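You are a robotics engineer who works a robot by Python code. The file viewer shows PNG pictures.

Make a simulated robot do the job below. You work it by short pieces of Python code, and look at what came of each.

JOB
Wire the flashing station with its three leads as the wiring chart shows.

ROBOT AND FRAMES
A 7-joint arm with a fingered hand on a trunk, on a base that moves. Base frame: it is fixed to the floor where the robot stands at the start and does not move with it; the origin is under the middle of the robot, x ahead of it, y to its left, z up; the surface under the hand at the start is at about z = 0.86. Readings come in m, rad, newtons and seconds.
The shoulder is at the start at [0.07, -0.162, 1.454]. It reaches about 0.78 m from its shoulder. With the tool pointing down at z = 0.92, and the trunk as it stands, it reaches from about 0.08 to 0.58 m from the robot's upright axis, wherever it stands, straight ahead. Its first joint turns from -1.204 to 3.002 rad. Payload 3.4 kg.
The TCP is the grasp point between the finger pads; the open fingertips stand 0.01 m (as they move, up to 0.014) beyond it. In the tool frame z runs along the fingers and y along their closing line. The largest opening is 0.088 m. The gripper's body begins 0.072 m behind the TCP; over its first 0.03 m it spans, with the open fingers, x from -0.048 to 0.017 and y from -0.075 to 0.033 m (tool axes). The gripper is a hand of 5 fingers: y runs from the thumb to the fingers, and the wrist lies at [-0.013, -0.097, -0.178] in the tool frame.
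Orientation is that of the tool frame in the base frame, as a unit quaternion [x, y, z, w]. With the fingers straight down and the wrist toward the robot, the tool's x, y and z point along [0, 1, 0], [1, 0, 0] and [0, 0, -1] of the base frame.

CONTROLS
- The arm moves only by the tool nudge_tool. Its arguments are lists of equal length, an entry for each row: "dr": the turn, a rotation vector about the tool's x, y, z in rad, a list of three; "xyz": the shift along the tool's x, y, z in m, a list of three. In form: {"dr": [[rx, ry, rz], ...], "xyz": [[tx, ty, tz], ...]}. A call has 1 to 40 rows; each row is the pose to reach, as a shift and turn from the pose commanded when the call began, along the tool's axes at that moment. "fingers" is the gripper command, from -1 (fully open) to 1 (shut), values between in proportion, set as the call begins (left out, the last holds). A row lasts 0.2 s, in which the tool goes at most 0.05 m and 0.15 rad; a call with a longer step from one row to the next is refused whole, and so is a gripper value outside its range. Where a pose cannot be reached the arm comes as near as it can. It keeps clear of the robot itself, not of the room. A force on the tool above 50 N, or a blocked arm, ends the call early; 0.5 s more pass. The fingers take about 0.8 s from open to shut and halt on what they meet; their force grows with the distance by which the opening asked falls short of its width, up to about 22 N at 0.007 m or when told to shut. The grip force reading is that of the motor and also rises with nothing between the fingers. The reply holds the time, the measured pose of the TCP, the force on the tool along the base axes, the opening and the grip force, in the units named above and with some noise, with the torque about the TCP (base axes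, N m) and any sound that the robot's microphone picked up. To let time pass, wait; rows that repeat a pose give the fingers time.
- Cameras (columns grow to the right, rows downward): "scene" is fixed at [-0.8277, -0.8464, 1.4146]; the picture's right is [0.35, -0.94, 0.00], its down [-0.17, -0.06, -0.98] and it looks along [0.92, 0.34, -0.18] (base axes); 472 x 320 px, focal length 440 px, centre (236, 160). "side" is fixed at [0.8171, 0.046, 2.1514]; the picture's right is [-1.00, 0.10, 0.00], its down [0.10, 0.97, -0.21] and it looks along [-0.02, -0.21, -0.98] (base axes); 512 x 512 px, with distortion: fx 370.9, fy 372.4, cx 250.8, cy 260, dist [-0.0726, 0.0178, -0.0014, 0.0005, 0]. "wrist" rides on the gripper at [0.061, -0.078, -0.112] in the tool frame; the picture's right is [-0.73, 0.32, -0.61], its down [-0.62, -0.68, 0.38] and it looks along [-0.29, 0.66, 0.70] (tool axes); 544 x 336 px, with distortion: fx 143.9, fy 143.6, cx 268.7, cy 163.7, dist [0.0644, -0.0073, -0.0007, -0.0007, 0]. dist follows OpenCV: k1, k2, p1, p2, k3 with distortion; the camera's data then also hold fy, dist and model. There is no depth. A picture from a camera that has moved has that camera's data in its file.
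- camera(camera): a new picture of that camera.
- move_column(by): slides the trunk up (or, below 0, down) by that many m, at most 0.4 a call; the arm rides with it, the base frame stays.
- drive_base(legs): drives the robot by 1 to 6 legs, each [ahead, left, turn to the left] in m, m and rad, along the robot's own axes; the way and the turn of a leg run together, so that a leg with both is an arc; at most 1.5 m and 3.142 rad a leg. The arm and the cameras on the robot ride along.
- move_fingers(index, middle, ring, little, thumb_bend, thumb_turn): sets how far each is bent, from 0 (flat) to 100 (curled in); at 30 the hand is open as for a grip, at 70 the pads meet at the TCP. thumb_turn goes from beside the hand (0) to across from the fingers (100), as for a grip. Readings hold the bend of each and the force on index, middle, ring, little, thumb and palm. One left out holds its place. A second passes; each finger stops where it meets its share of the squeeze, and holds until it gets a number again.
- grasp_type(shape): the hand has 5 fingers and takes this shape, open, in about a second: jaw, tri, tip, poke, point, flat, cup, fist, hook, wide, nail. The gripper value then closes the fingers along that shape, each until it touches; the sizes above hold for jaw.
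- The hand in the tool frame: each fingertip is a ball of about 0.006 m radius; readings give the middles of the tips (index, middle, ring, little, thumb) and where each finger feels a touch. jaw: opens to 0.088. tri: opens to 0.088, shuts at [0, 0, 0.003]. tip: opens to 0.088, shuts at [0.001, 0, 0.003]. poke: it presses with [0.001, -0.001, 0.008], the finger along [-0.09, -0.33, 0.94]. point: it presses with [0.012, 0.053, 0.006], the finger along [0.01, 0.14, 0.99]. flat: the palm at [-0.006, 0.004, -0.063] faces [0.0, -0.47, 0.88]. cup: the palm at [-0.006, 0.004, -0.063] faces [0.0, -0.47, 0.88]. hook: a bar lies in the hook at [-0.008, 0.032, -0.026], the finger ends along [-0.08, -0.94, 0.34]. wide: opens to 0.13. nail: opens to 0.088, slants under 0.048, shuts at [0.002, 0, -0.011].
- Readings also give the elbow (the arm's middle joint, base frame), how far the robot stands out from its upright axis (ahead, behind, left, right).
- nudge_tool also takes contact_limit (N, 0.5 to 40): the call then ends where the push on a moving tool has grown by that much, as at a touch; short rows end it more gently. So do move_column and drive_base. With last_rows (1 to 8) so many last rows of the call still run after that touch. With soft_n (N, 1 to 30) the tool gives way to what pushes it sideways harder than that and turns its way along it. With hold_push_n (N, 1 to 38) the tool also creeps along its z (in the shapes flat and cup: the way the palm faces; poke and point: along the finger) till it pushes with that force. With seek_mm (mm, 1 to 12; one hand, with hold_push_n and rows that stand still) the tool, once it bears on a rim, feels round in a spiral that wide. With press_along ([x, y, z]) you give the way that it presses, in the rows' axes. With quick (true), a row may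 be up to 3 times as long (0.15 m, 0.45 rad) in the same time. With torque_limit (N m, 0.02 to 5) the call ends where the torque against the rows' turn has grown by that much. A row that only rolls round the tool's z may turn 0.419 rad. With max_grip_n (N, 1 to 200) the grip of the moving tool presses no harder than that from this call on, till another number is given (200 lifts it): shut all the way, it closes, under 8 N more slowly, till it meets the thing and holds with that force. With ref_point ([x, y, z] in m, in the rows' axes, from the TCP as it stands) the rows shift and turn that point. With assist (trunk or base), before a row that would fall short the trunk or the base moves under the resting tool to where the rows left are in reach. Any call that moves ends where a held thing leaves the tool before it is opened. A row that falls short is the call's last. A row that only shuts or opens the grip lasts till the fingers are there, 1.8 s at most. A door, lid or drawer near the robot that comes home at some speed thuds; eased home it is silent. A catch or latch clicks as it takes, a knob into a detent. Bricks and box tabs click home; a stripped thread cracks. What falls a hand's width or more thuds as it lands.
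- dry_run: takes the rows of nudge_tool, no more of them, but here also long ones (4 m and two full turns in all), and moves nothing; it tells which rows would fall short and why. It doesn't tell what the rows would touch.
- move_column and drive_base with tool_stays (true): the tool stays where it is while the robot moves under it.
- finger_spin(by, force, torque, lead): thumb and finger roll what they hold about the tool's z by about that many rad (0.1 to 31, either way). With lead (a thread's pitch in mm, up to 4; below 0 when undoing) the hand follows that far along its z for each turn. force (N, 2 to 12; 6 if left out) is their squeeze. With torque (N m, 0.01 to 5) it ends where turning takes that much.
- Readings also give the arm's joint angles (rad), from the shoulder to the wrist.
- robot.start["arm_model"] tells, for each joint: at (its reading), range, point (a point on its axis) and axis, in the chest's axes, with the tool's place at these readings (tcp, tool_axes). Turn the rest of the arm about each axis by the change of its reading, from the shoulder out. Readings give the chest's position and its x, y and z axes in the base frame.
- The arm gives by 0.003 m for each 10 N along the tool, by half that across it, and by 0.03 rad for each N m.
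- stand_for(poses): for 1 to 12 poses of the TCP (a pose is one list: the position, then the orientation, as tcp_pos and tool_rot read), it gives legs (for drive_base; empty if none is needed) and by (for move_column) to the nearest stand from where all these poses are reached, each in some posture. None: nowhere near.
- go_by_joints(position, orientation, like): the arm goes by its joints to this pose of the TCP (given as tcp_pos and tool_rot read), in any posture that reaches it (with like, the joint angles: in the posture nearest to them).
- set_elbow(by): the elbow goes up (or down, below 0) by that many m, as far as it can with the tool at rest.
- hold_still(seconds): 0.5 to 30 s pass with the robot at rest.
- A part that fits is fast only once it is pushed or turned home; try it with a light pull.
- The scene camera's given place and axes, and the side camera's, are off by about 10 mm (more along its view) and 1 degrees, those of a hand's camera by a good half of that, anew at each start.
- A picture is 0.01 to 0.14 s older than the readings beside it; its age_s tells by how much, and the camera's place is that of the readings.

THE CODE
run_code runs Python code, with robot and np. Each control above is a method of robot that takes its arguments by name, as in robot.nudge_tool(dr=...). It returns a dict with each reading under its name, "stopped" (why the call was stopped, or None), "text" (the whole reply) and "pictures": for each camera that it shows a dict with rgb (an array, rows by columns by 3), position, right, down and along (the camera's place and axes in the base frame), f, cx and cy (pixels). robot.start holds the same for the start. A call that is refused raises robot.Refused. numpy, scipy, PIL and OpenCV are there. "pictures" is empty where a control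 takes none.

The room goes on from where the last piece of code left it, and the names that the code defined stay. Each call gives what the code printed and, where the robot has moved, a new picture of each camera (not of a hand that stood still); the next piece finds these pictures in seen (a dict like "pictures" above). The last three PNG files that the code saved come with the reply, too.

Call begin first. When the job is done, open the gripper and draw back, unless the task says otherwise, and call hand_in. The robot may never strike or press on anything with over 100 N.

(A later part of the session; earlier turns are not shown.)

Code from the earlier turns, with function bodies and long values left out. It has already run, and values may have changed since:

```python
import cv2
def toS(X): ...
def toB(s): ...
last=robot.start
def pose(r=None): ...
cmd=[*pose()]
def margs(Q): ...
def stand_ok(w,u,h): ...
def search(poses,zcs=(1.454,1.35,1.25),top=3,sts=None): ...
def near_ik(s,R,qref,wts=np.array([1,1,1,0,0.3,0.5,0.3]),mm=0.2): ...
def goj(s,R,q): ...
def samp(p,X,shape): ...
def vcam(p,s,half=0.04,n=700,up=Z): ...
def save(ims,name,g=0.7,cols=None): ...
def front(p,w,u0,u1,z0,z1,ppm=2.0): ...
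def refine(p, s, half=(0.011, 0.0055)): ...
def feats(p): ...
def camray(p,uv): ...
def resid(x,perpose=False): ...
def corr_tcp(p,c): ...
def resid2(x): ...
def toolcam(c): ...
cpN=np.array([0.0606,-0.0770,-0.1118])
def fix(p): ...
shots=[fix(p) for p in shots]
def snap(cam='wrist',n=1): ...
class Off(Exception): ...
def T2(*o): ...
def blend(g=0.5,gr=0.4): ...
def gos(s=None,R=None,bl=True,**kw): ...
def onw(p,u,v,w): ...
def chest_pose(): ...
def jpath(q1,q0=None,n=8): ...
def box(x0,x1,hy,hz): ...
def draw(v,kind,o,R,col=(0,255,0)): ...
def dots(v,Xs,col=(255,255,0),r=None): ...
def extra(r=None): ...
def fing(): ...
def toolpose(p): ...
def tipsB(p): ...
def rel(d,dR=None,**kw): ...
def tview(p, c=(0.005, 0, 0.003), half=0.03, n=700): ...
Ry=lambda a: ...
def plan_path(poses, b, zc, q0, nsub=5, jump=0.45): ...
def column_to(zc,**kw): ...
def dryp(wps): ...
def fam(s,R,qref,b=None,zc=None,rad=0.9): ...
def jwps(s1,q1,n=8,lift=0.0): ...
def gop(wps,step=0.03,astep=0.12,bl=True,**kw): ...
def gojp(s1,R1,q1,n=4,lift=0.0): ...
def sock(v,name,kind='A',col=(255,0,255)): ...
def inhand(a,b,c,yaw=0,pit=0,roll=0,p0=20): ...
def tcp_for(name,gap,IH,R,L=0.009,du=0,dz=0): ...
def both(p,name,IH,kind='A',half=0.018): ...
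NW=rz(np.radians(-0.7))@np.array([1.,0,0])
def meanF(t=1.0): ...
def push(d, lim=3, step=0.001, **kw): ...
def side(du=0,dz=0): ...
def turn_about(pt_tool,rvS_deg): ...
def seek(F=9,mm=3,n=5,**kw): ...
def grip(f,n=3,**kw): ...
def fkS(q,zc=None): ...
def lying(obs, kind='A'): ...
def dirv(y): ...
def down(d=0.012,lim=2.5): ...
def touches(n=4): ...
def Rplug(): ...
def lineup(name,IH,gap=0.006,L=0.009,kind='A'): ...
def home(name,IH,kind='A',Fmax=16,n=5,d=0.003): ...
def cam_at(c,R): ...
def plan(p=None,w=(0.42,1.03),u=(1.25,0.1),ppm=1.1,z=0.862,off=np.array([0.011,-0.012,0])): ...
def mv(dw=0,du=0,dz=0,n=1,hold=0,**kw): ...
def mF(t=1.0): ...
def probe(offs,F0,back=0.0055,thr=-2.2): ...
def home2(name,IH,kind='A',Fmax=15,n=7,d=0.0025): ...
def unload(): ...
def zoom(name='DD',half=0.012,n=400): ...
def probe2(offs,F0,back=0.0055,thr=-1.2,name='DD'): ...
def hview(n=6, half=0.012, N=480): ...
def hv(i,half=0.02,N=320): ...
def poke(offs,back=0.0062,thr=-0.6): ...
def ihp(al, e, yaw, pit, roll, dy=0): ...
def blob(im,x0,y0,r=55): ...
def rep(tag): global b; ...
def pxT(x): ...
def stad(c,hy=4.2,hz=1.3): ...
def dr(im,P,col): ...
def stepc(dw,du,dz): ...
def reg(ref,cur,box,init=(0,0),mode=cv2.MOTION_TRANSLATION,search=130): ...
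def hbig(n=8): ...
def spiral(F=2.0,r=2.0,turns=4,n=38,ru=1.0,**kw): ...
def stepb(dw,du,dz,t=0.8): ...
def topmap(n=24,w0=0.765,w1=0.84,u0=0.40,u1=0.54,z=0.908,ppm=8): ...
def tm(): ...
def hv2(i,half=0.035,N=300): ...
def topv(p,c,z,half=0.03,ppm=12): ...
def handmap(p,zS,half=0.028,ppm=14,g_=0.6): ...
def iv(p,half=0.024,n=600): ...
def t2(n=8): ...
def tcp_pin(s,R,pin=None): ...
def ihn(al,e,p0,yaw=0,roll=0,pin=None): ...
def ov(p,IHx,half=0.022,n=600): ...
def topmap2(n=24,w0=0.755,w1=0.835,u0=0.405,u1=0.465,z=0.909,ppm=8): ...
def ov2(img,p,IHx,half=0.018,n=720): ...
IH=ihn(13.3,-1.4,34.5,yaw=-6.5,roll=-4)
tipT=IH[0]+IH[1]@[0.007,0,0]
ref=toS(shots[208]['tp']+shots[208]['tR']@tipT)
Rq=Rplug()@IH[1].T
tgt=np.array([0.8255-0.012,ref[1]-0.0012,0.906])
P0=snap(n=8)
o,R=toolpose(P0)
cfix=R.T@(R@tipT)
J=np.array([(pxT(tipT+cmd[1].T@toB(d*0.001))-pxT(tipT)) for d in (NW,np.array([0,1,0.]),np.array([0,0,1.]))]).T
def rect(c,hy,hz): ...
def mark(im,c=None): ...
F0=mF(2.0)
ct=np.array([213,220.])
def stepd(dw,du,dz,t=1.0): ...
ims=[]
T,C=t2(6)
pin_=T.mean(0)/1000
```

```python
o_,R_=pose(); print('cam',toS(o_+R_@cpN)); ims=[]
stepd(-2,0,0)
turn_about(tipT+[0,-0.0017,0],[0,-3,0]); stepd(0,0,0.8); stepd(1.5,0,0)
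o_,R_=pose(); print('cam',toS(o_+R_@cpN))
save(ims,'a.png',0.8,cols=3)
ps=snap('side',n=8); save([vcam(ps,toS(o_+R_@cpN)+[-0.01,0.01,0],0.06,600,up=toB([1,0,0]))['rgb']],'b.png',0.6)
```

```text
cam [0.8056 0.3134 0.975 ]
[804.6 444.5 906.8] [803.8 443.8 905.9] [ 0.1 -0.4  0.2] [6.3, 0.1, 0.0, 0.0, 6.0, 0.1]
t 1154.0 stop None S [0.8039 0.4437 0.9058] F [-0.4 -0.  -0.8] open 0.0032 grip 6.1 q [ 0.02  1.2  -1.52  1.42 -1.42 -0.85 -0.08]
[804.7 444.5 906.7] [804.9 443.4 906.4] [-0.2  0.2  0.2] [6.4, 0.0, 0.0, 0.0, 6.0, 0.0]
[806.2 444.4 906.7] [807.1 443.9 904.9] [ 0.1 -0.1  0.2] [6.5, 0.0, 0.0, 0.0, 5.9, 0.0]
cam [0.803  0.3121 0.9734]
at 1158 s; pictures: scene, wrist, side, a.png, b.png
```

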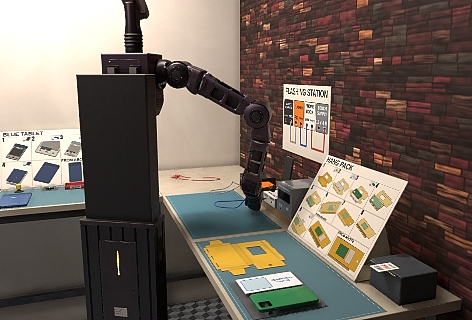

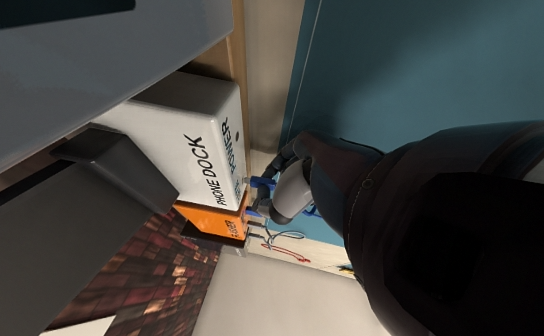

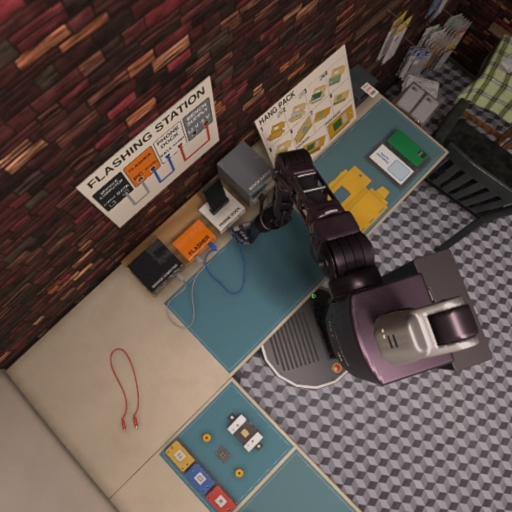

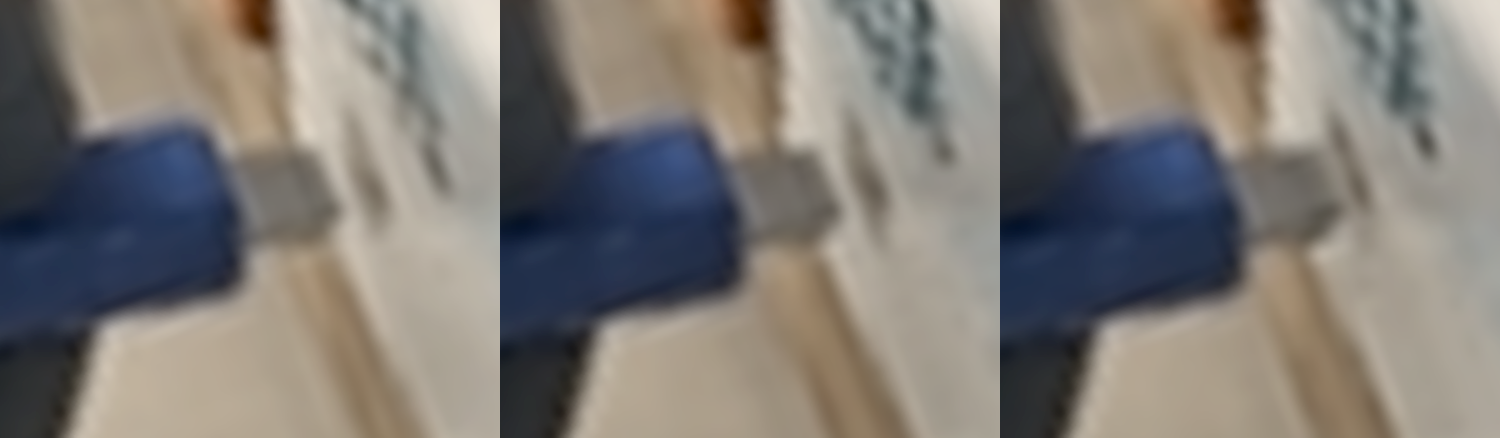

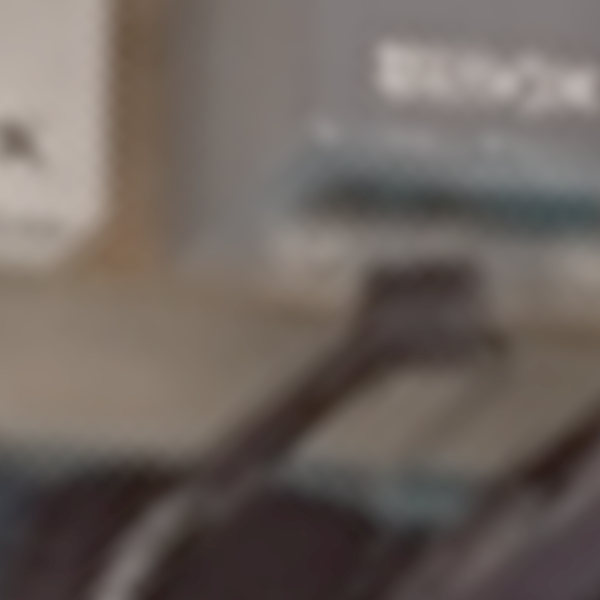

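```python
ims=[]
F=stepd(1,0,1.3)
for k in range(3):
    if F[0]<-0.7: break
    F=stepd(1,0,0)
spiral(2.5,r=2.0)
F=stepd(0,0,0)
save(ims,'a.png',0.8,cols=3); save([topmap2(u0=0.41,u1=0.47,w0=0.76,w1=0.84,z=0.909)],'b.png',1.0)
```

```text
[807.2 444.4 908. ] [806.7 443.  906.7] [-0.1 -0.   0.1] [6.4, 0.0, 0.0, 0.1, 6.0, 0.0]
[808.2 444.4 908. ] [808.  443.6 907.3] [-0.1  0.1  0.3] [6.4, 0.0, 0.1, 0.0, 6.1, 0.1]
[809.2 444.4 908. ] [808.3 444.1 907.1] [-1.6  0.1 -0. ] [9.3, 0.0, 0.0, 0.0, 8.5, 0.0]
None []
t 1171.6 stop None S [0.8087 0.4439 0.9078] F [-3.   0.6 -1. ] open 0.0021 grip 9.7 q [ 0.02  1.21 -1.51  1.41 -1.44 -0.84 -0.06]
[810.2 444.4 908. ] [810.5 443.7 906.6] [-2.5  0.8 -0.5] [10.6, 0.0, 0.0, 0.0, 9.0, 0.1]
at 1173 s; pictures: scene, wrist, side, a.png, b.png
```

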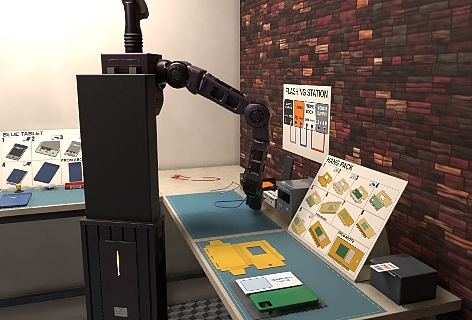

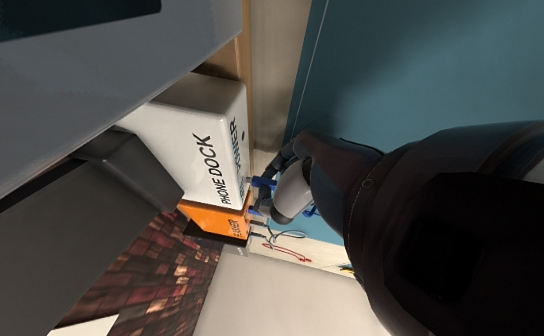

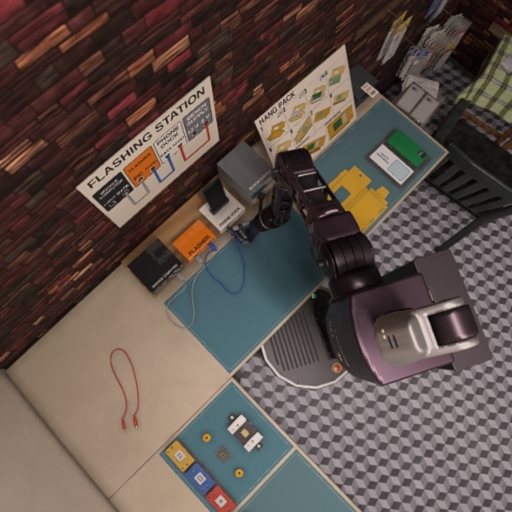

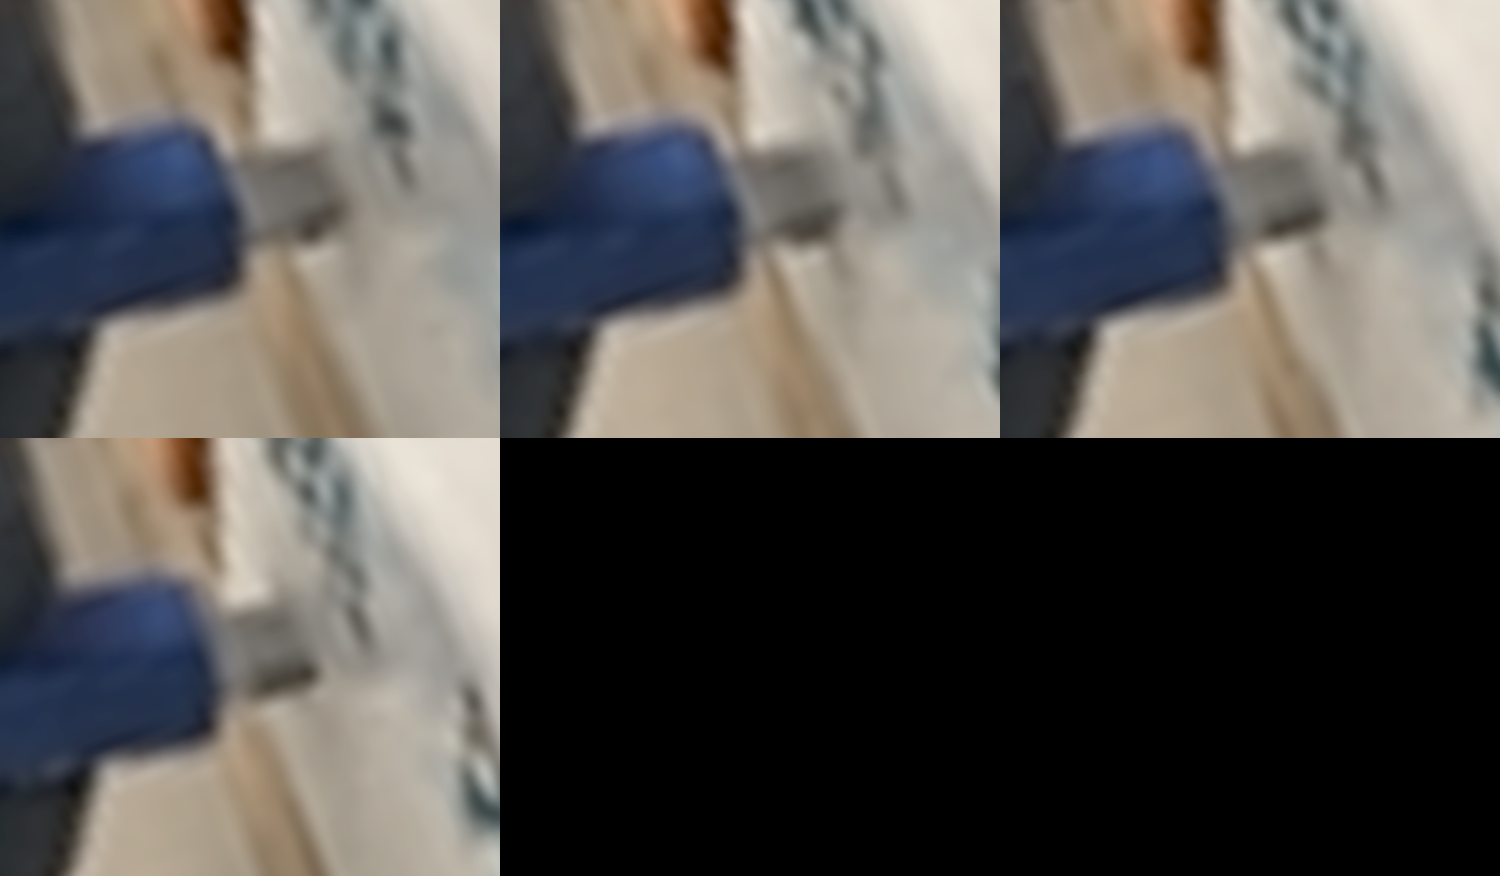

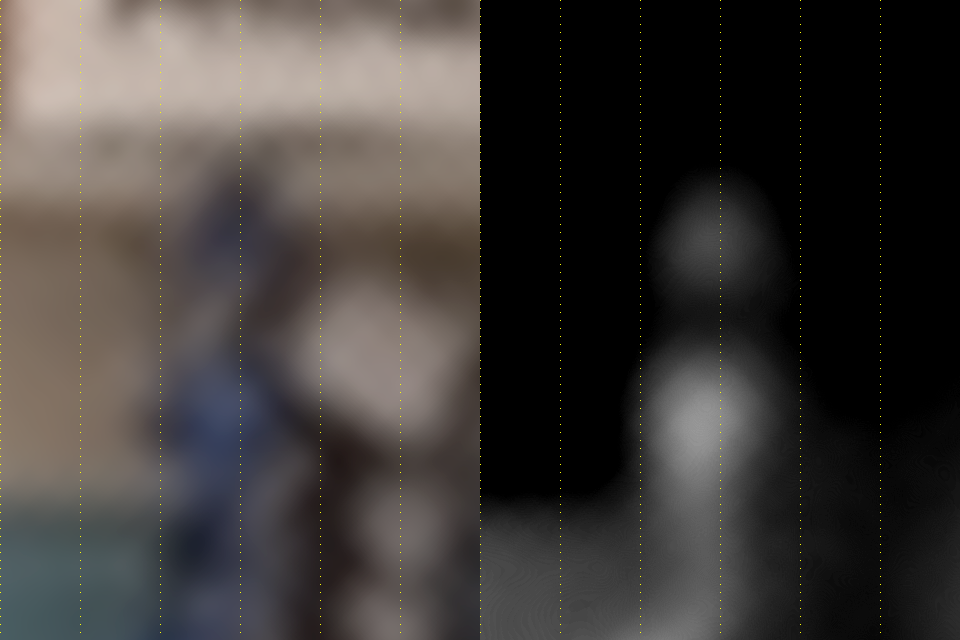

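```python
ims=[]
stepd(-4.5,0,0); stepd(1,1.0,-0.3)
for k in range(4):
    F=stepd(1,0,0)
    if F[0]<-0.5: break
spiral(1.2,r=2.4,turns=5)
F=stepd(0,0,0)
save(ims,'a.png',0.8,cols=3); save([topmap2(u0=0.41,u1=0.47,w0=0.76,w1=0.84,z=0.909)],'b.png',1.0)
```

```text
[805.7 444.4 908. ] [804.6 442.1 907.2] [-0.  -0.3  0.3] [9.9, 0.0, 0.0, 0.1, 9.3, 0.1]
[806.7 445.4 907.7] [805.1 443.9 905.2] [0.1 0.1 0.2] [10.1, 0.1, 0.0, 0.0, 10.1, 0.0]
[807.7 445.4 907.7] [806.  444.4 907.1] [0.  0.2 0.2] [10.2, 0.0, 0.0, 0.0, 10.0, 0.0]
[808.7 445.4 907.7] [807.2 444.7 906.2] [-0.   0.   0.2] [10.2, 0.0, 0.0, 0.1, 9.9, 0.1]
[809.7 445.4 907.7] [808.1 443.6 908.5] [-0.8  0.1  0.2] [10.8, 0.0, 0.0, 0.1, 10.5, 0.1]
None []
t 1190.9 stop None S [0.8101 0.4451 0.9072] F [-2.3 -0.1 -1.4] open 0.0023 grip 9.6 q [ 0.02  1.21 -1.5   1.41 -1.44 -0.83 -0.06]
[811.6 445.4 907.7] [810.2 444.7 907.2] [-2.3  0.8 -0.9] [10.5, 0.0, 0.0, 0.1, 9.0, 0.0]
at 1192 s; pictures: scene, wrist, side, a.png, b.png
```

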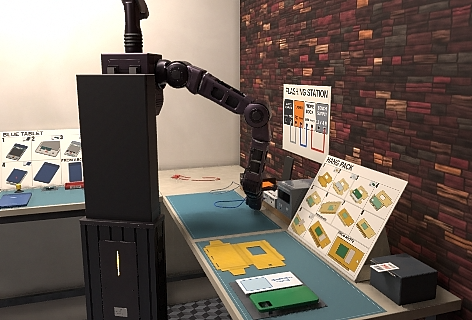

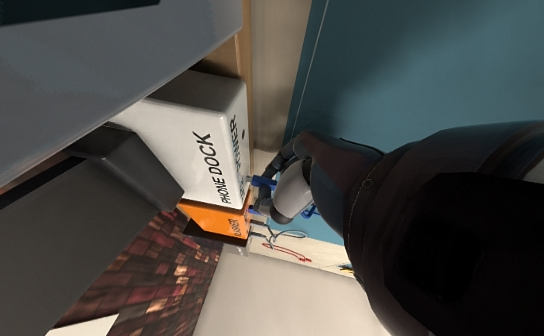

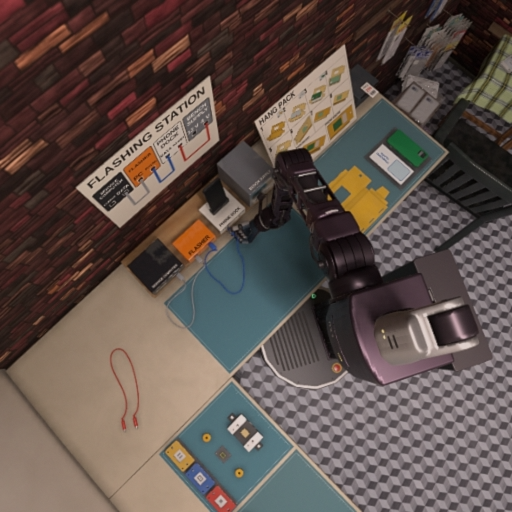

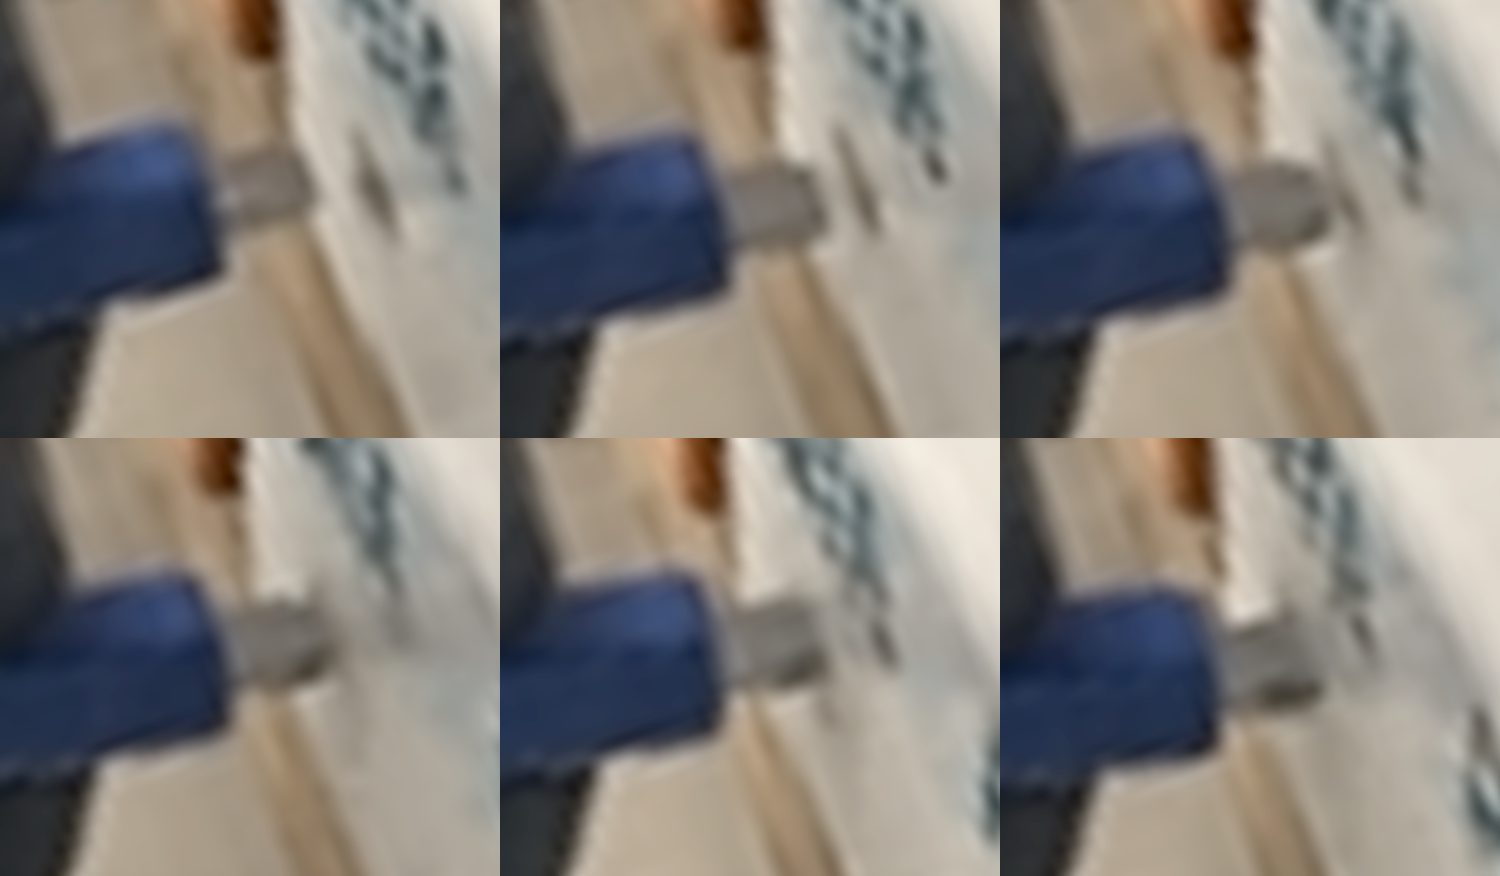

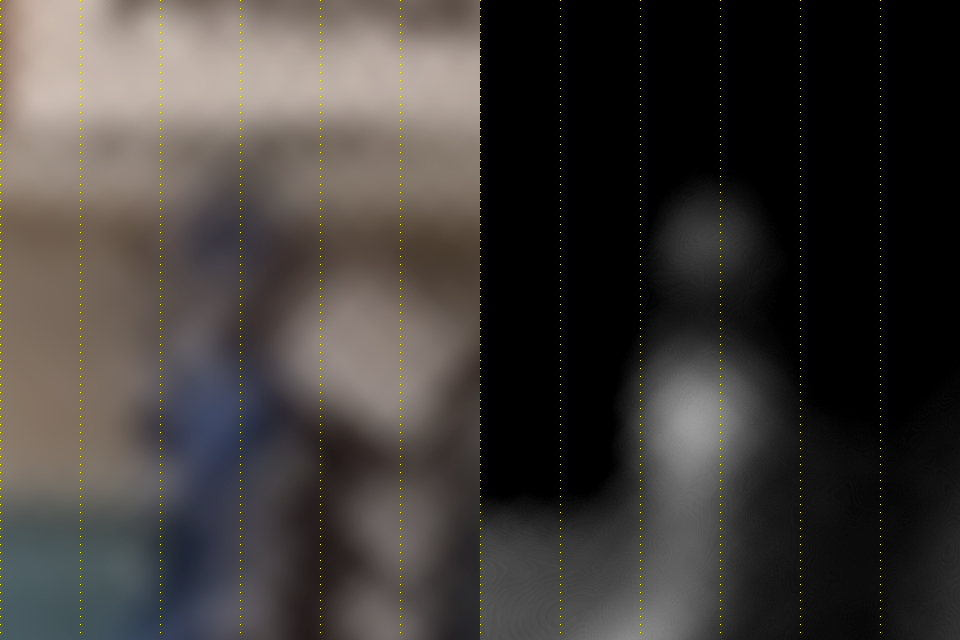

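```python
ims=[]
stepd(-1.0,0,-0.8)
for k in range(4): stepd(0,0.9,0)
stepd(1.0,0,0)
save(ims,'a.png',0.8,cols=3); save([topmap2(u0=0.41,u1=0.47,w0=0.76,w1=0.84,z=0.909)],'b.png',1.0)
```

```text
[810.6 445.4 906.9] [807.4 444.3 906.7] [-0.  -0.1  0.1] [9.9, 0.0, 0.0, 0.0, 9.7, 0.1]
[810.6 446.3 906.9] [808.8 445.4 906.8] [-0.1  0.   0. ] [10.4, 0.0, 0.0, 0.1, 9.7, 0.0]
[810.6 447.2 906.9] [808.5 445.6 906.7] [-0.2 -0.1  0.1] [10.4, 0.0, 0.0, 0.0, 9.6, 0.1]
[810.6 448.1 906.9] [807.2 446.8 905.4] [ 0.1  0.1 -0.1] [10.4, 0.1, 0.0, 0.0, 9.9, 0.0]
[810.6 449.  906.9] [808.4 448.5 904.9] [-0.3  0.1 -0.9] [10.9, 0.0, 0.1, 0.0, 9.3, 0.0]
[811.6 449.  906.9] [809.5 447.6 906.6] [-2.6  0.9 -1.5] [11.0, 0.0, 0.0, 0.0, 8.9, 0.1]
at 1203 s; pictures: scene, wrist, side, a.png, b.png
```

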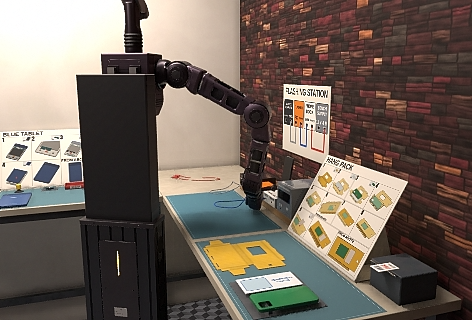

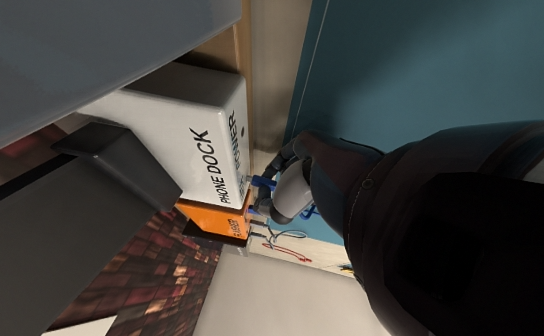

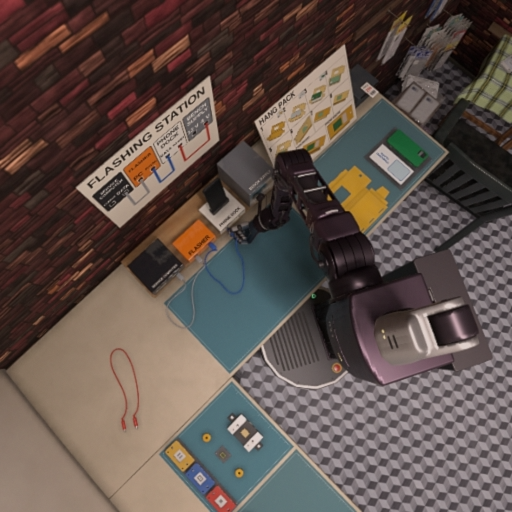

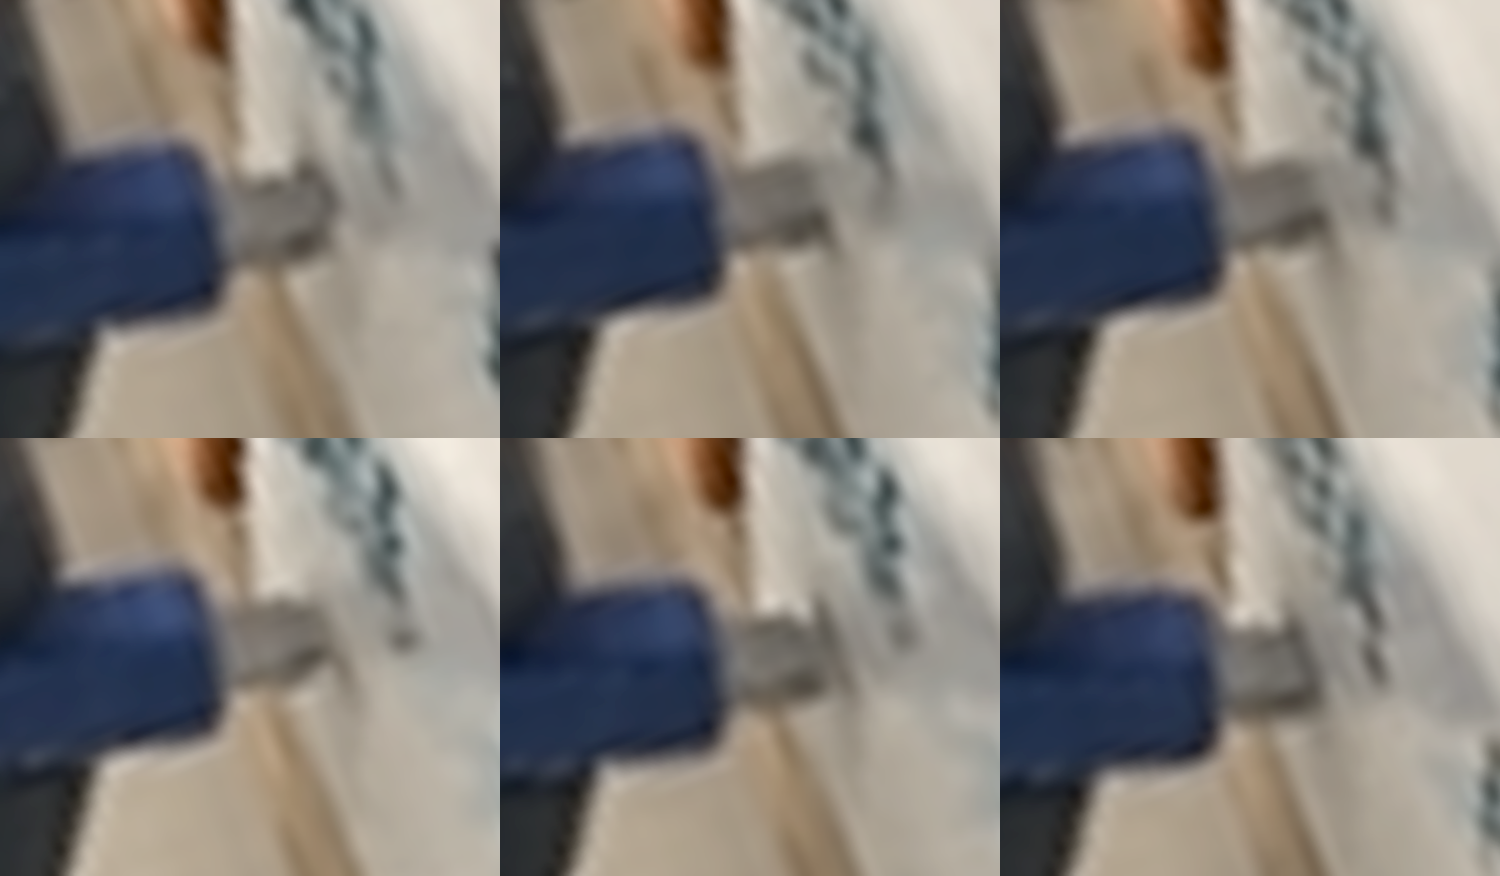

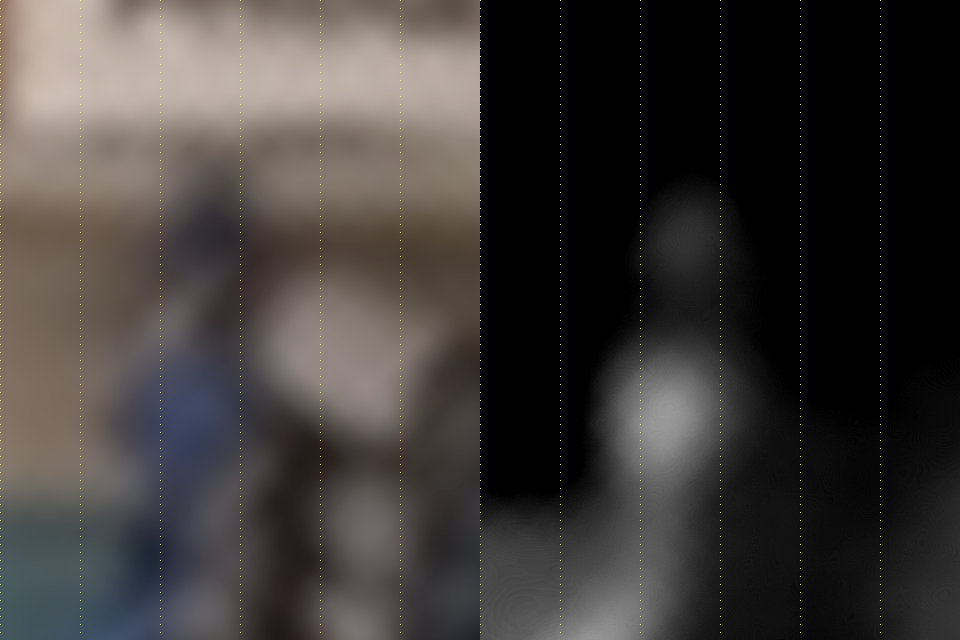

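```python
ims=[]
stepd(0,-1.5,-0.8); stepd(0,-1.3,-0.7)
spiral(4.5,r=1.3,turns=3,n=18)
F=stepd(0,0,0); o_,R_=pose(); print('cam',toS(o_+R_@cpN))
save(ims,'a.png',0.8,cols=3); save([topmap2(u0=0.41,u1=0.47,w0=0.76,w1=0.84,z=0.909)],'b.png',1.0); fing()
```

```text
[811.6 447.5 906.1] [809.1 447.3 905.4] [-2.4  1.1 -1.3] [11.2, 0.1, 0.0, 0.0, 8.8, 0.0]
[811.6 446.2 905.4] [809.4 444.7 904.7] [-2.9  1.7 -1.6] [11.0, 0.1, 0.0, 0.0, 8.4, 0.0]
None []
t 1210.4 stop None S [0.8098 0.4447 0.9049] F [-4.   1.4 -1. ] open 0.0019 grip 9.5 q [ 0.02  1.2  -1.49  1.39 -1.45 -0.83 -0.04]
[811.3 446.2 905.4] [809.7 444.6 904.9] [-4.9  2.2 -1.4] [10.7, 0.0, 0.0, 0.0, 8.7, 0.1]
cam [0.806  0.3126 0.9733]
tips [[0.0025, 0.006, -0.0095], [-0.0069, -0.0012, -0.0486], [-0.0024, -0.0091, -0.0117]] ff [10.7, 0.0, 0.0, 0.0, 8.7, 0.1] bend [75.0, 100.0, 100.0, 100.0, 50.0, 100.0] {'touch': [[0.0031, 0.0027, -0.0084], None, None, None, [0.0002, -0.0049, -0.0104]]} []
at 1212 s; pictures: scene, wrist, side, a.png, b.png
```

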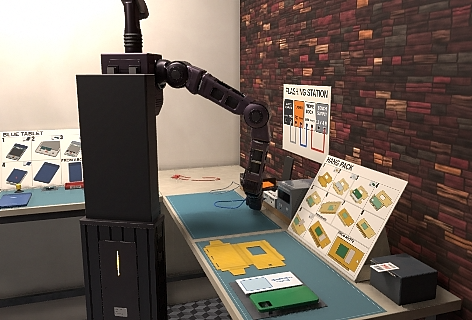

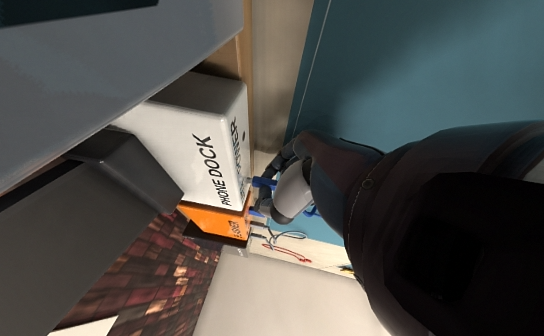

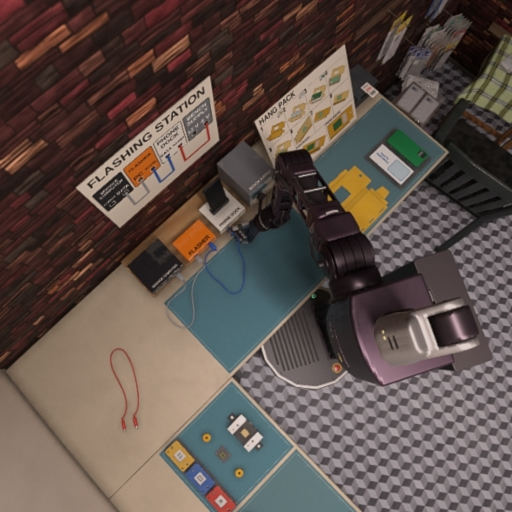

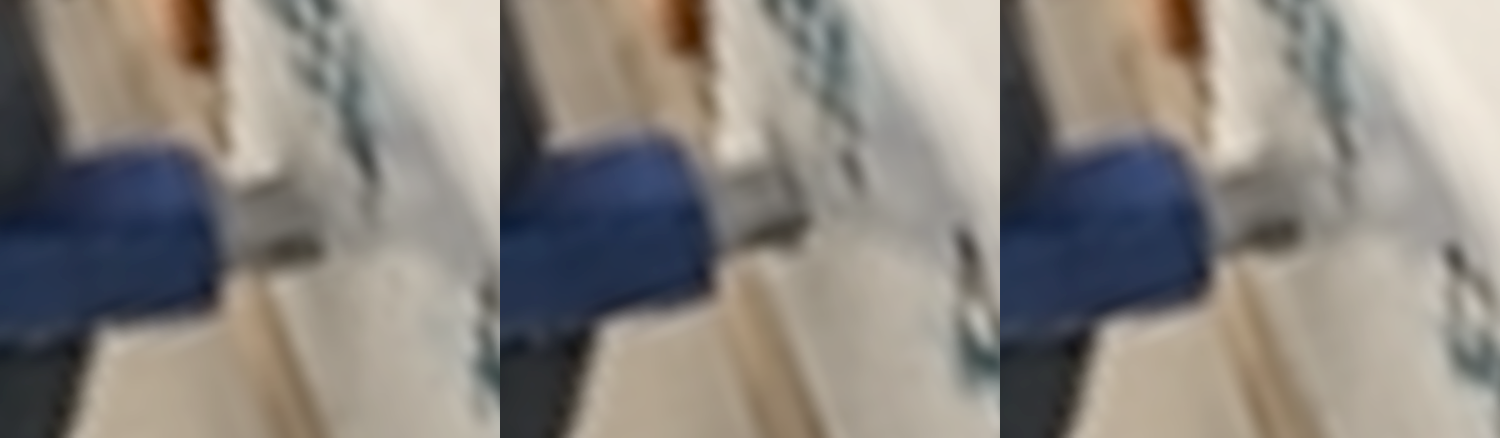

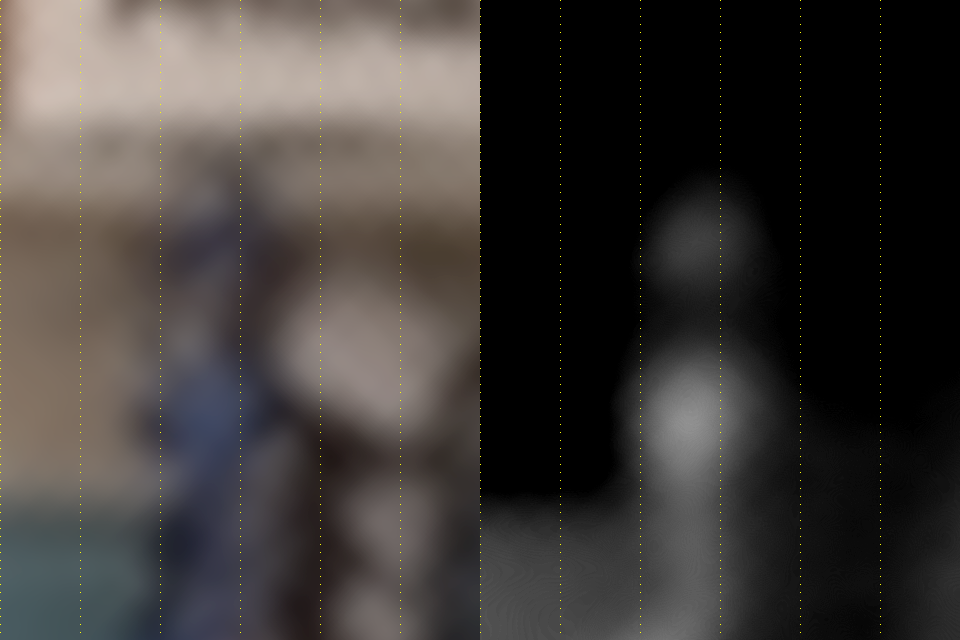

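```python
ims=[]
stepd(-5,0,0); stepd(0,3.3,0.8); stepd(2,0,0)
def blobs(n=24):
    m=topmap(n,0.76,0.84,0.41,0.47,0.909,8); bl=m[...,2].astype(float)-m[...,1]*0.6-m[...,0]*0.4+8
    g=cv2.GaussianBlur(bl,(0,0),8); out=[]
    for y0,y1 in ((150,320),(350,520)):
        sub=g[y0:y1,100:340]; y,x=np.unravel_index(sub.argmax(),sub.shape); row=np.clip(sub[y]-0.5*sub[y].max(),0,None); out.append((100+(row*np.arange(len(row))).sum()/row.sum(),y0+y))
    (x1,y1),(x2,y2)=out; yaw=np.degrees(np.arctan2(x2-x1,y2-y1)); print('front',round(x1),y1,'rear',round(x2),y2,'yaw',round(yaw,1),'tip x',round(x1-(x2-x1)/(y2-y1)*80)); return out
blobs(); save(ims,'a.png',0.8,cols=3)
```

```text
[806.3 446.2 905.4] [807.2 443.3 905.1] [-0.3  0.1  0.4] [9.7, 0.0, 0.0, 0.0, 9.4, 0.1]
[806.3 449.5 906.2] [808.3 447.  906.4] [-0.2  0.2  0. ] [9.6, 0.1, 0.0, 0.1, 9.2, 0.0]
[808.3 449.5 906.2] [808.9 448.4 905.9] [-0.9 -0.  -0.3] [10.1, 0.0, 0.0, 0.1, 8.9, 0.0]
front 206 251 rear 184 435 yaw -6.7 tip x 215
at 1217 s; pictures: scene, wrist, side, a.png
```

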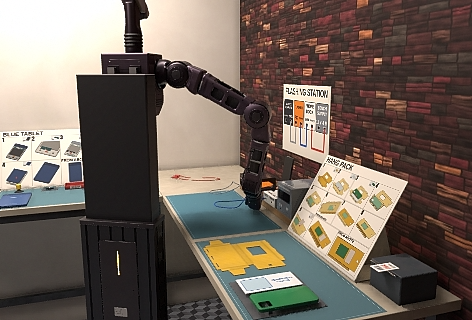

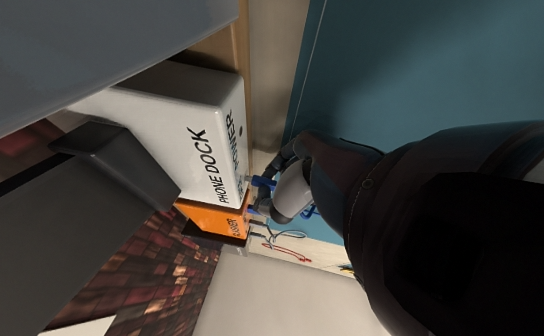

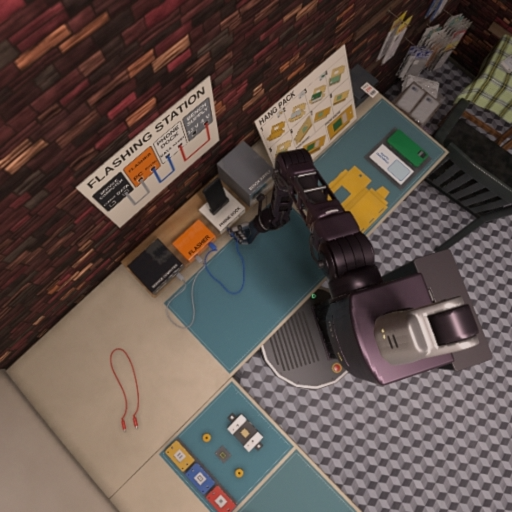

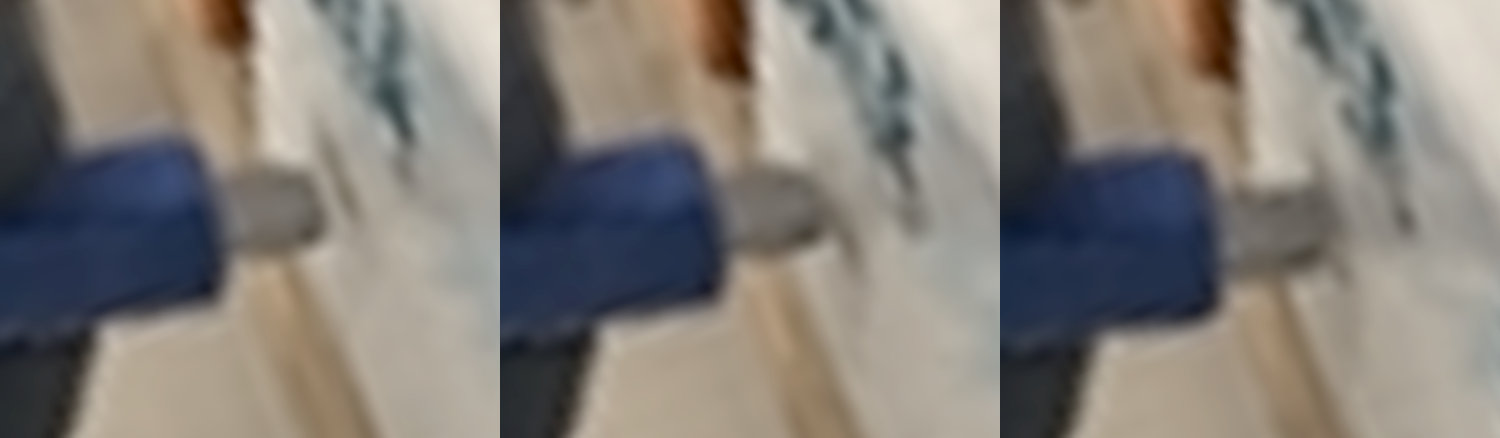

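```python
ims=[]
F=stepd(1,0,-0.4); blobs()
for k in range(5):
    dw=0.7 if F[0]>-1.2 else (-0.5 if F[0]<-2.6 else 0)
    F=stepd(dw,0.8,0); blobs()
save(ims,'a.png',0.8,cols=3)
```

```text
[809.3 449.5 905.8] [808.5 447.3 905.5] [-1.9  0.6 -0.2] [10.1, 0.0, 0.0, 0.1, 9.1, 0.0]
front 209 247 rear 190 431 yaw -6.0 tip x 218
[809.3 450.3 905.8] [810.6 448.6 904.9] [-1.  -0.1 -0.7] [10.7, 0.1, 0.1, 0.0, 9.5, 0.1]
front 203 244 rear 177 432 yaw -7.8 tip x 214
[810.  451.1 905.8] [810.  448.9 905.9] [-1.7  0.4 -1.3] [10.9, 0.1, 0.0, 0.1, 8.9, 0.0]
front 203 243 rear 175 424 yaw -8.7 tip x 215
[810.  451.9 905.8] [809.7 449.3 906.4] [-1.2  0.1 -1. ] [11.0, 0.0, 0.0, 0.0, 9.5, 0.1]
front 201 242 rear 174 421 yaw -8.5 tip x 212
[810.7 452.7 905.8] [810.1 450.9 906.6] [-1.  -1.  -0.8] [10.5, 0.1, 0.0, 0.1, 9.4, 0.0]
front 192 234 rear 154 415 yaw -11.8 tip x 209
[811.4 453.5 905.8] [810.3 450.6 907.3] [-2.6 -0.  -1.1] [10.8, 0.0, 0.0, 0.0, 9.4, 0.1]
front 187 236 rear 148 411 yaw -12.7 tip x 205
at 1228 s; pictures: scene, wrist, side, a.png
```

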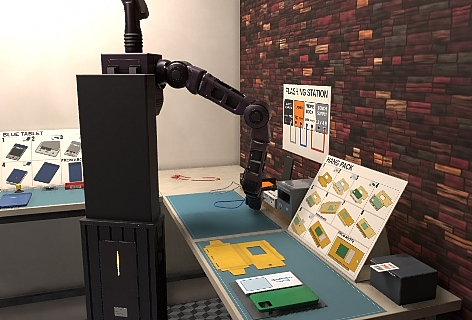

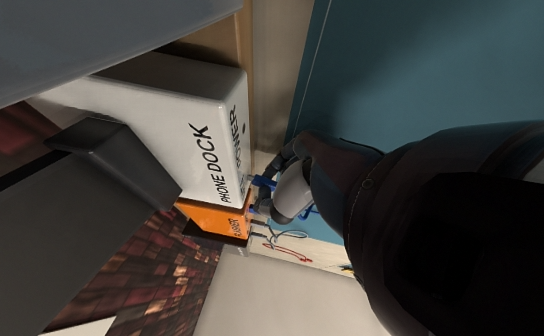

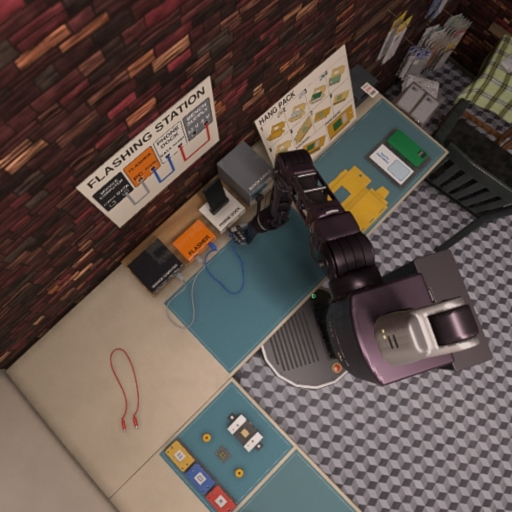

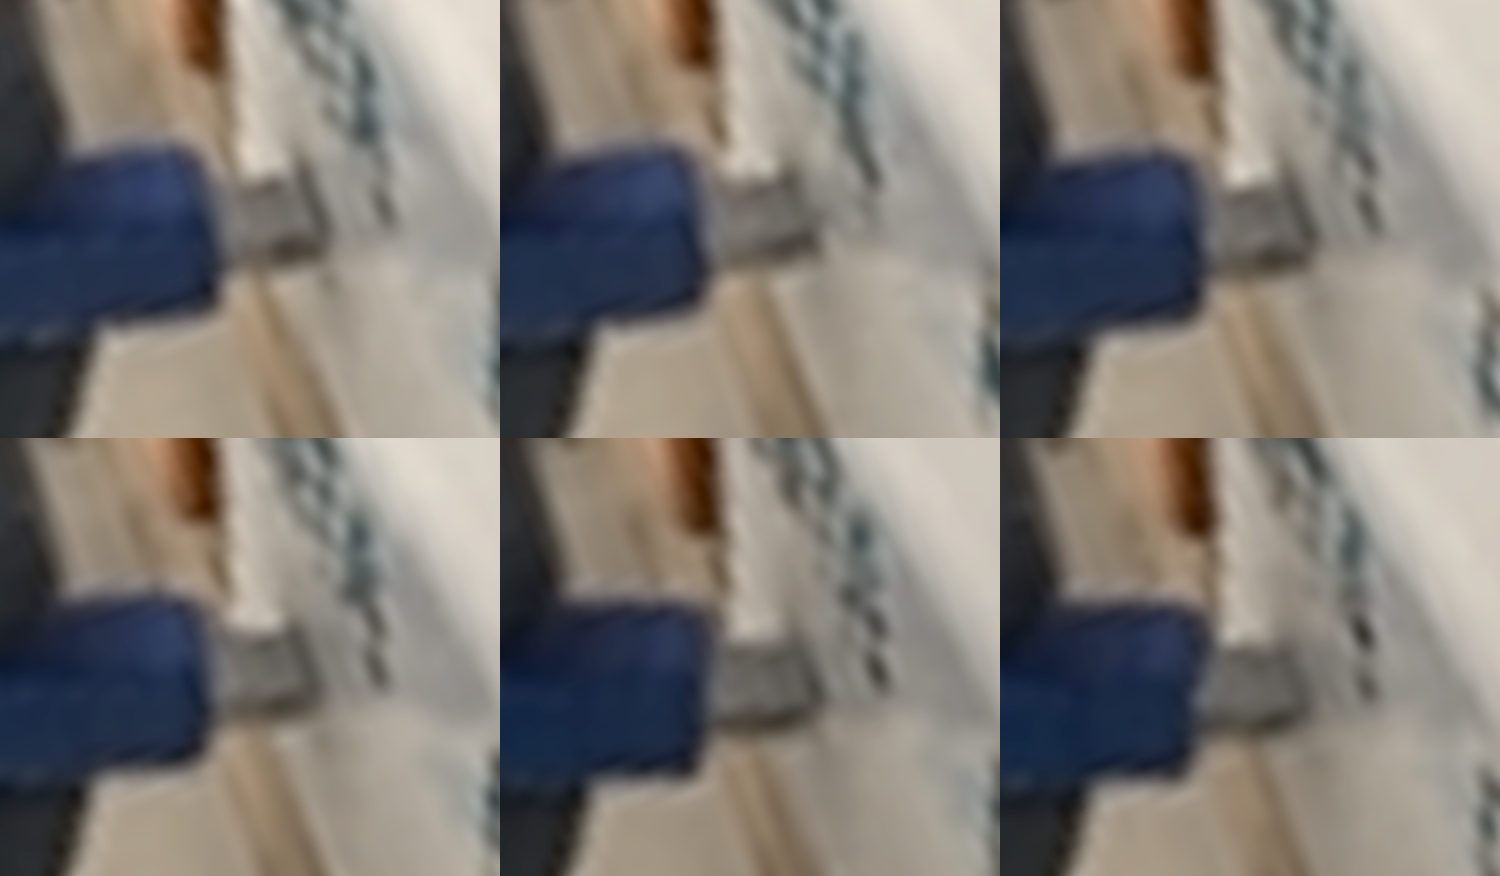

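```python
ims=[]
F=stepd(-0.3,-1.0,-0.8); blobs()
for k in range(5):
    dw=0.7 if F[0]>-1.2 else (-0.5 if F[0]<-2.4 else 0)
    F=stepd(dw,0,-0.8); blobs()
save(ims,'a.png',0.8,cols=3)
```

```text
[811.1 452.5 905. ] [811.6 450.9 905.6] [-2.6  0.1 -0.6] [11.1, 0.1, 0.0, 0.1, 9.5, 0.1]
front 195 233 rear 155 420 yaw -12.0 tip x 212
[810.6 452.5 904.2] [811.5 450.9 905.1] [-1.3 -0.4  0. ] [10.6, 0.0, 0.0, 0.0, 9.8, 0.0]
front 194 235 rear 155 418 yaw -12.2 tip x 211
[810.6 452.5 903.4] [810.  450.1 904.5] [-0.5 -0.1  0.1] [11.2, 0.0, 0.0, 0.0, 9.9, 0.0]
front 199 236 rear 162 421 yaw -11.4 tip x 215
[811.3 452.5 902.6] [811.3 449.7 902.8] [-2.5  0.   0.5] [9.8, 0.0, 0.0, 0.1, 9.8, 0.1]
front 191 238 rear 153 424 yaw -11.3 tip x 207
[810.8 452.5 901.8] [811.7 450.5 901.1] [-0.8 -0.7  1.5] [10.5, 0.0, 0.1, 0.0, 11.4, 0.0]
front 188 241 rear 151 427 yaw -11.2 tip x 203
[811.5 452.5 901. ] [810.5 450.3 900. ] [-1.9  0.2  2. ] [10.4, 0.0, 0.1, 0.0, 12.7, 0.1]
front 185 238 rear 149 429 yaw -10.6 tip x 200
at 1238 s; pictures: scene, wrist, side, a.png
```

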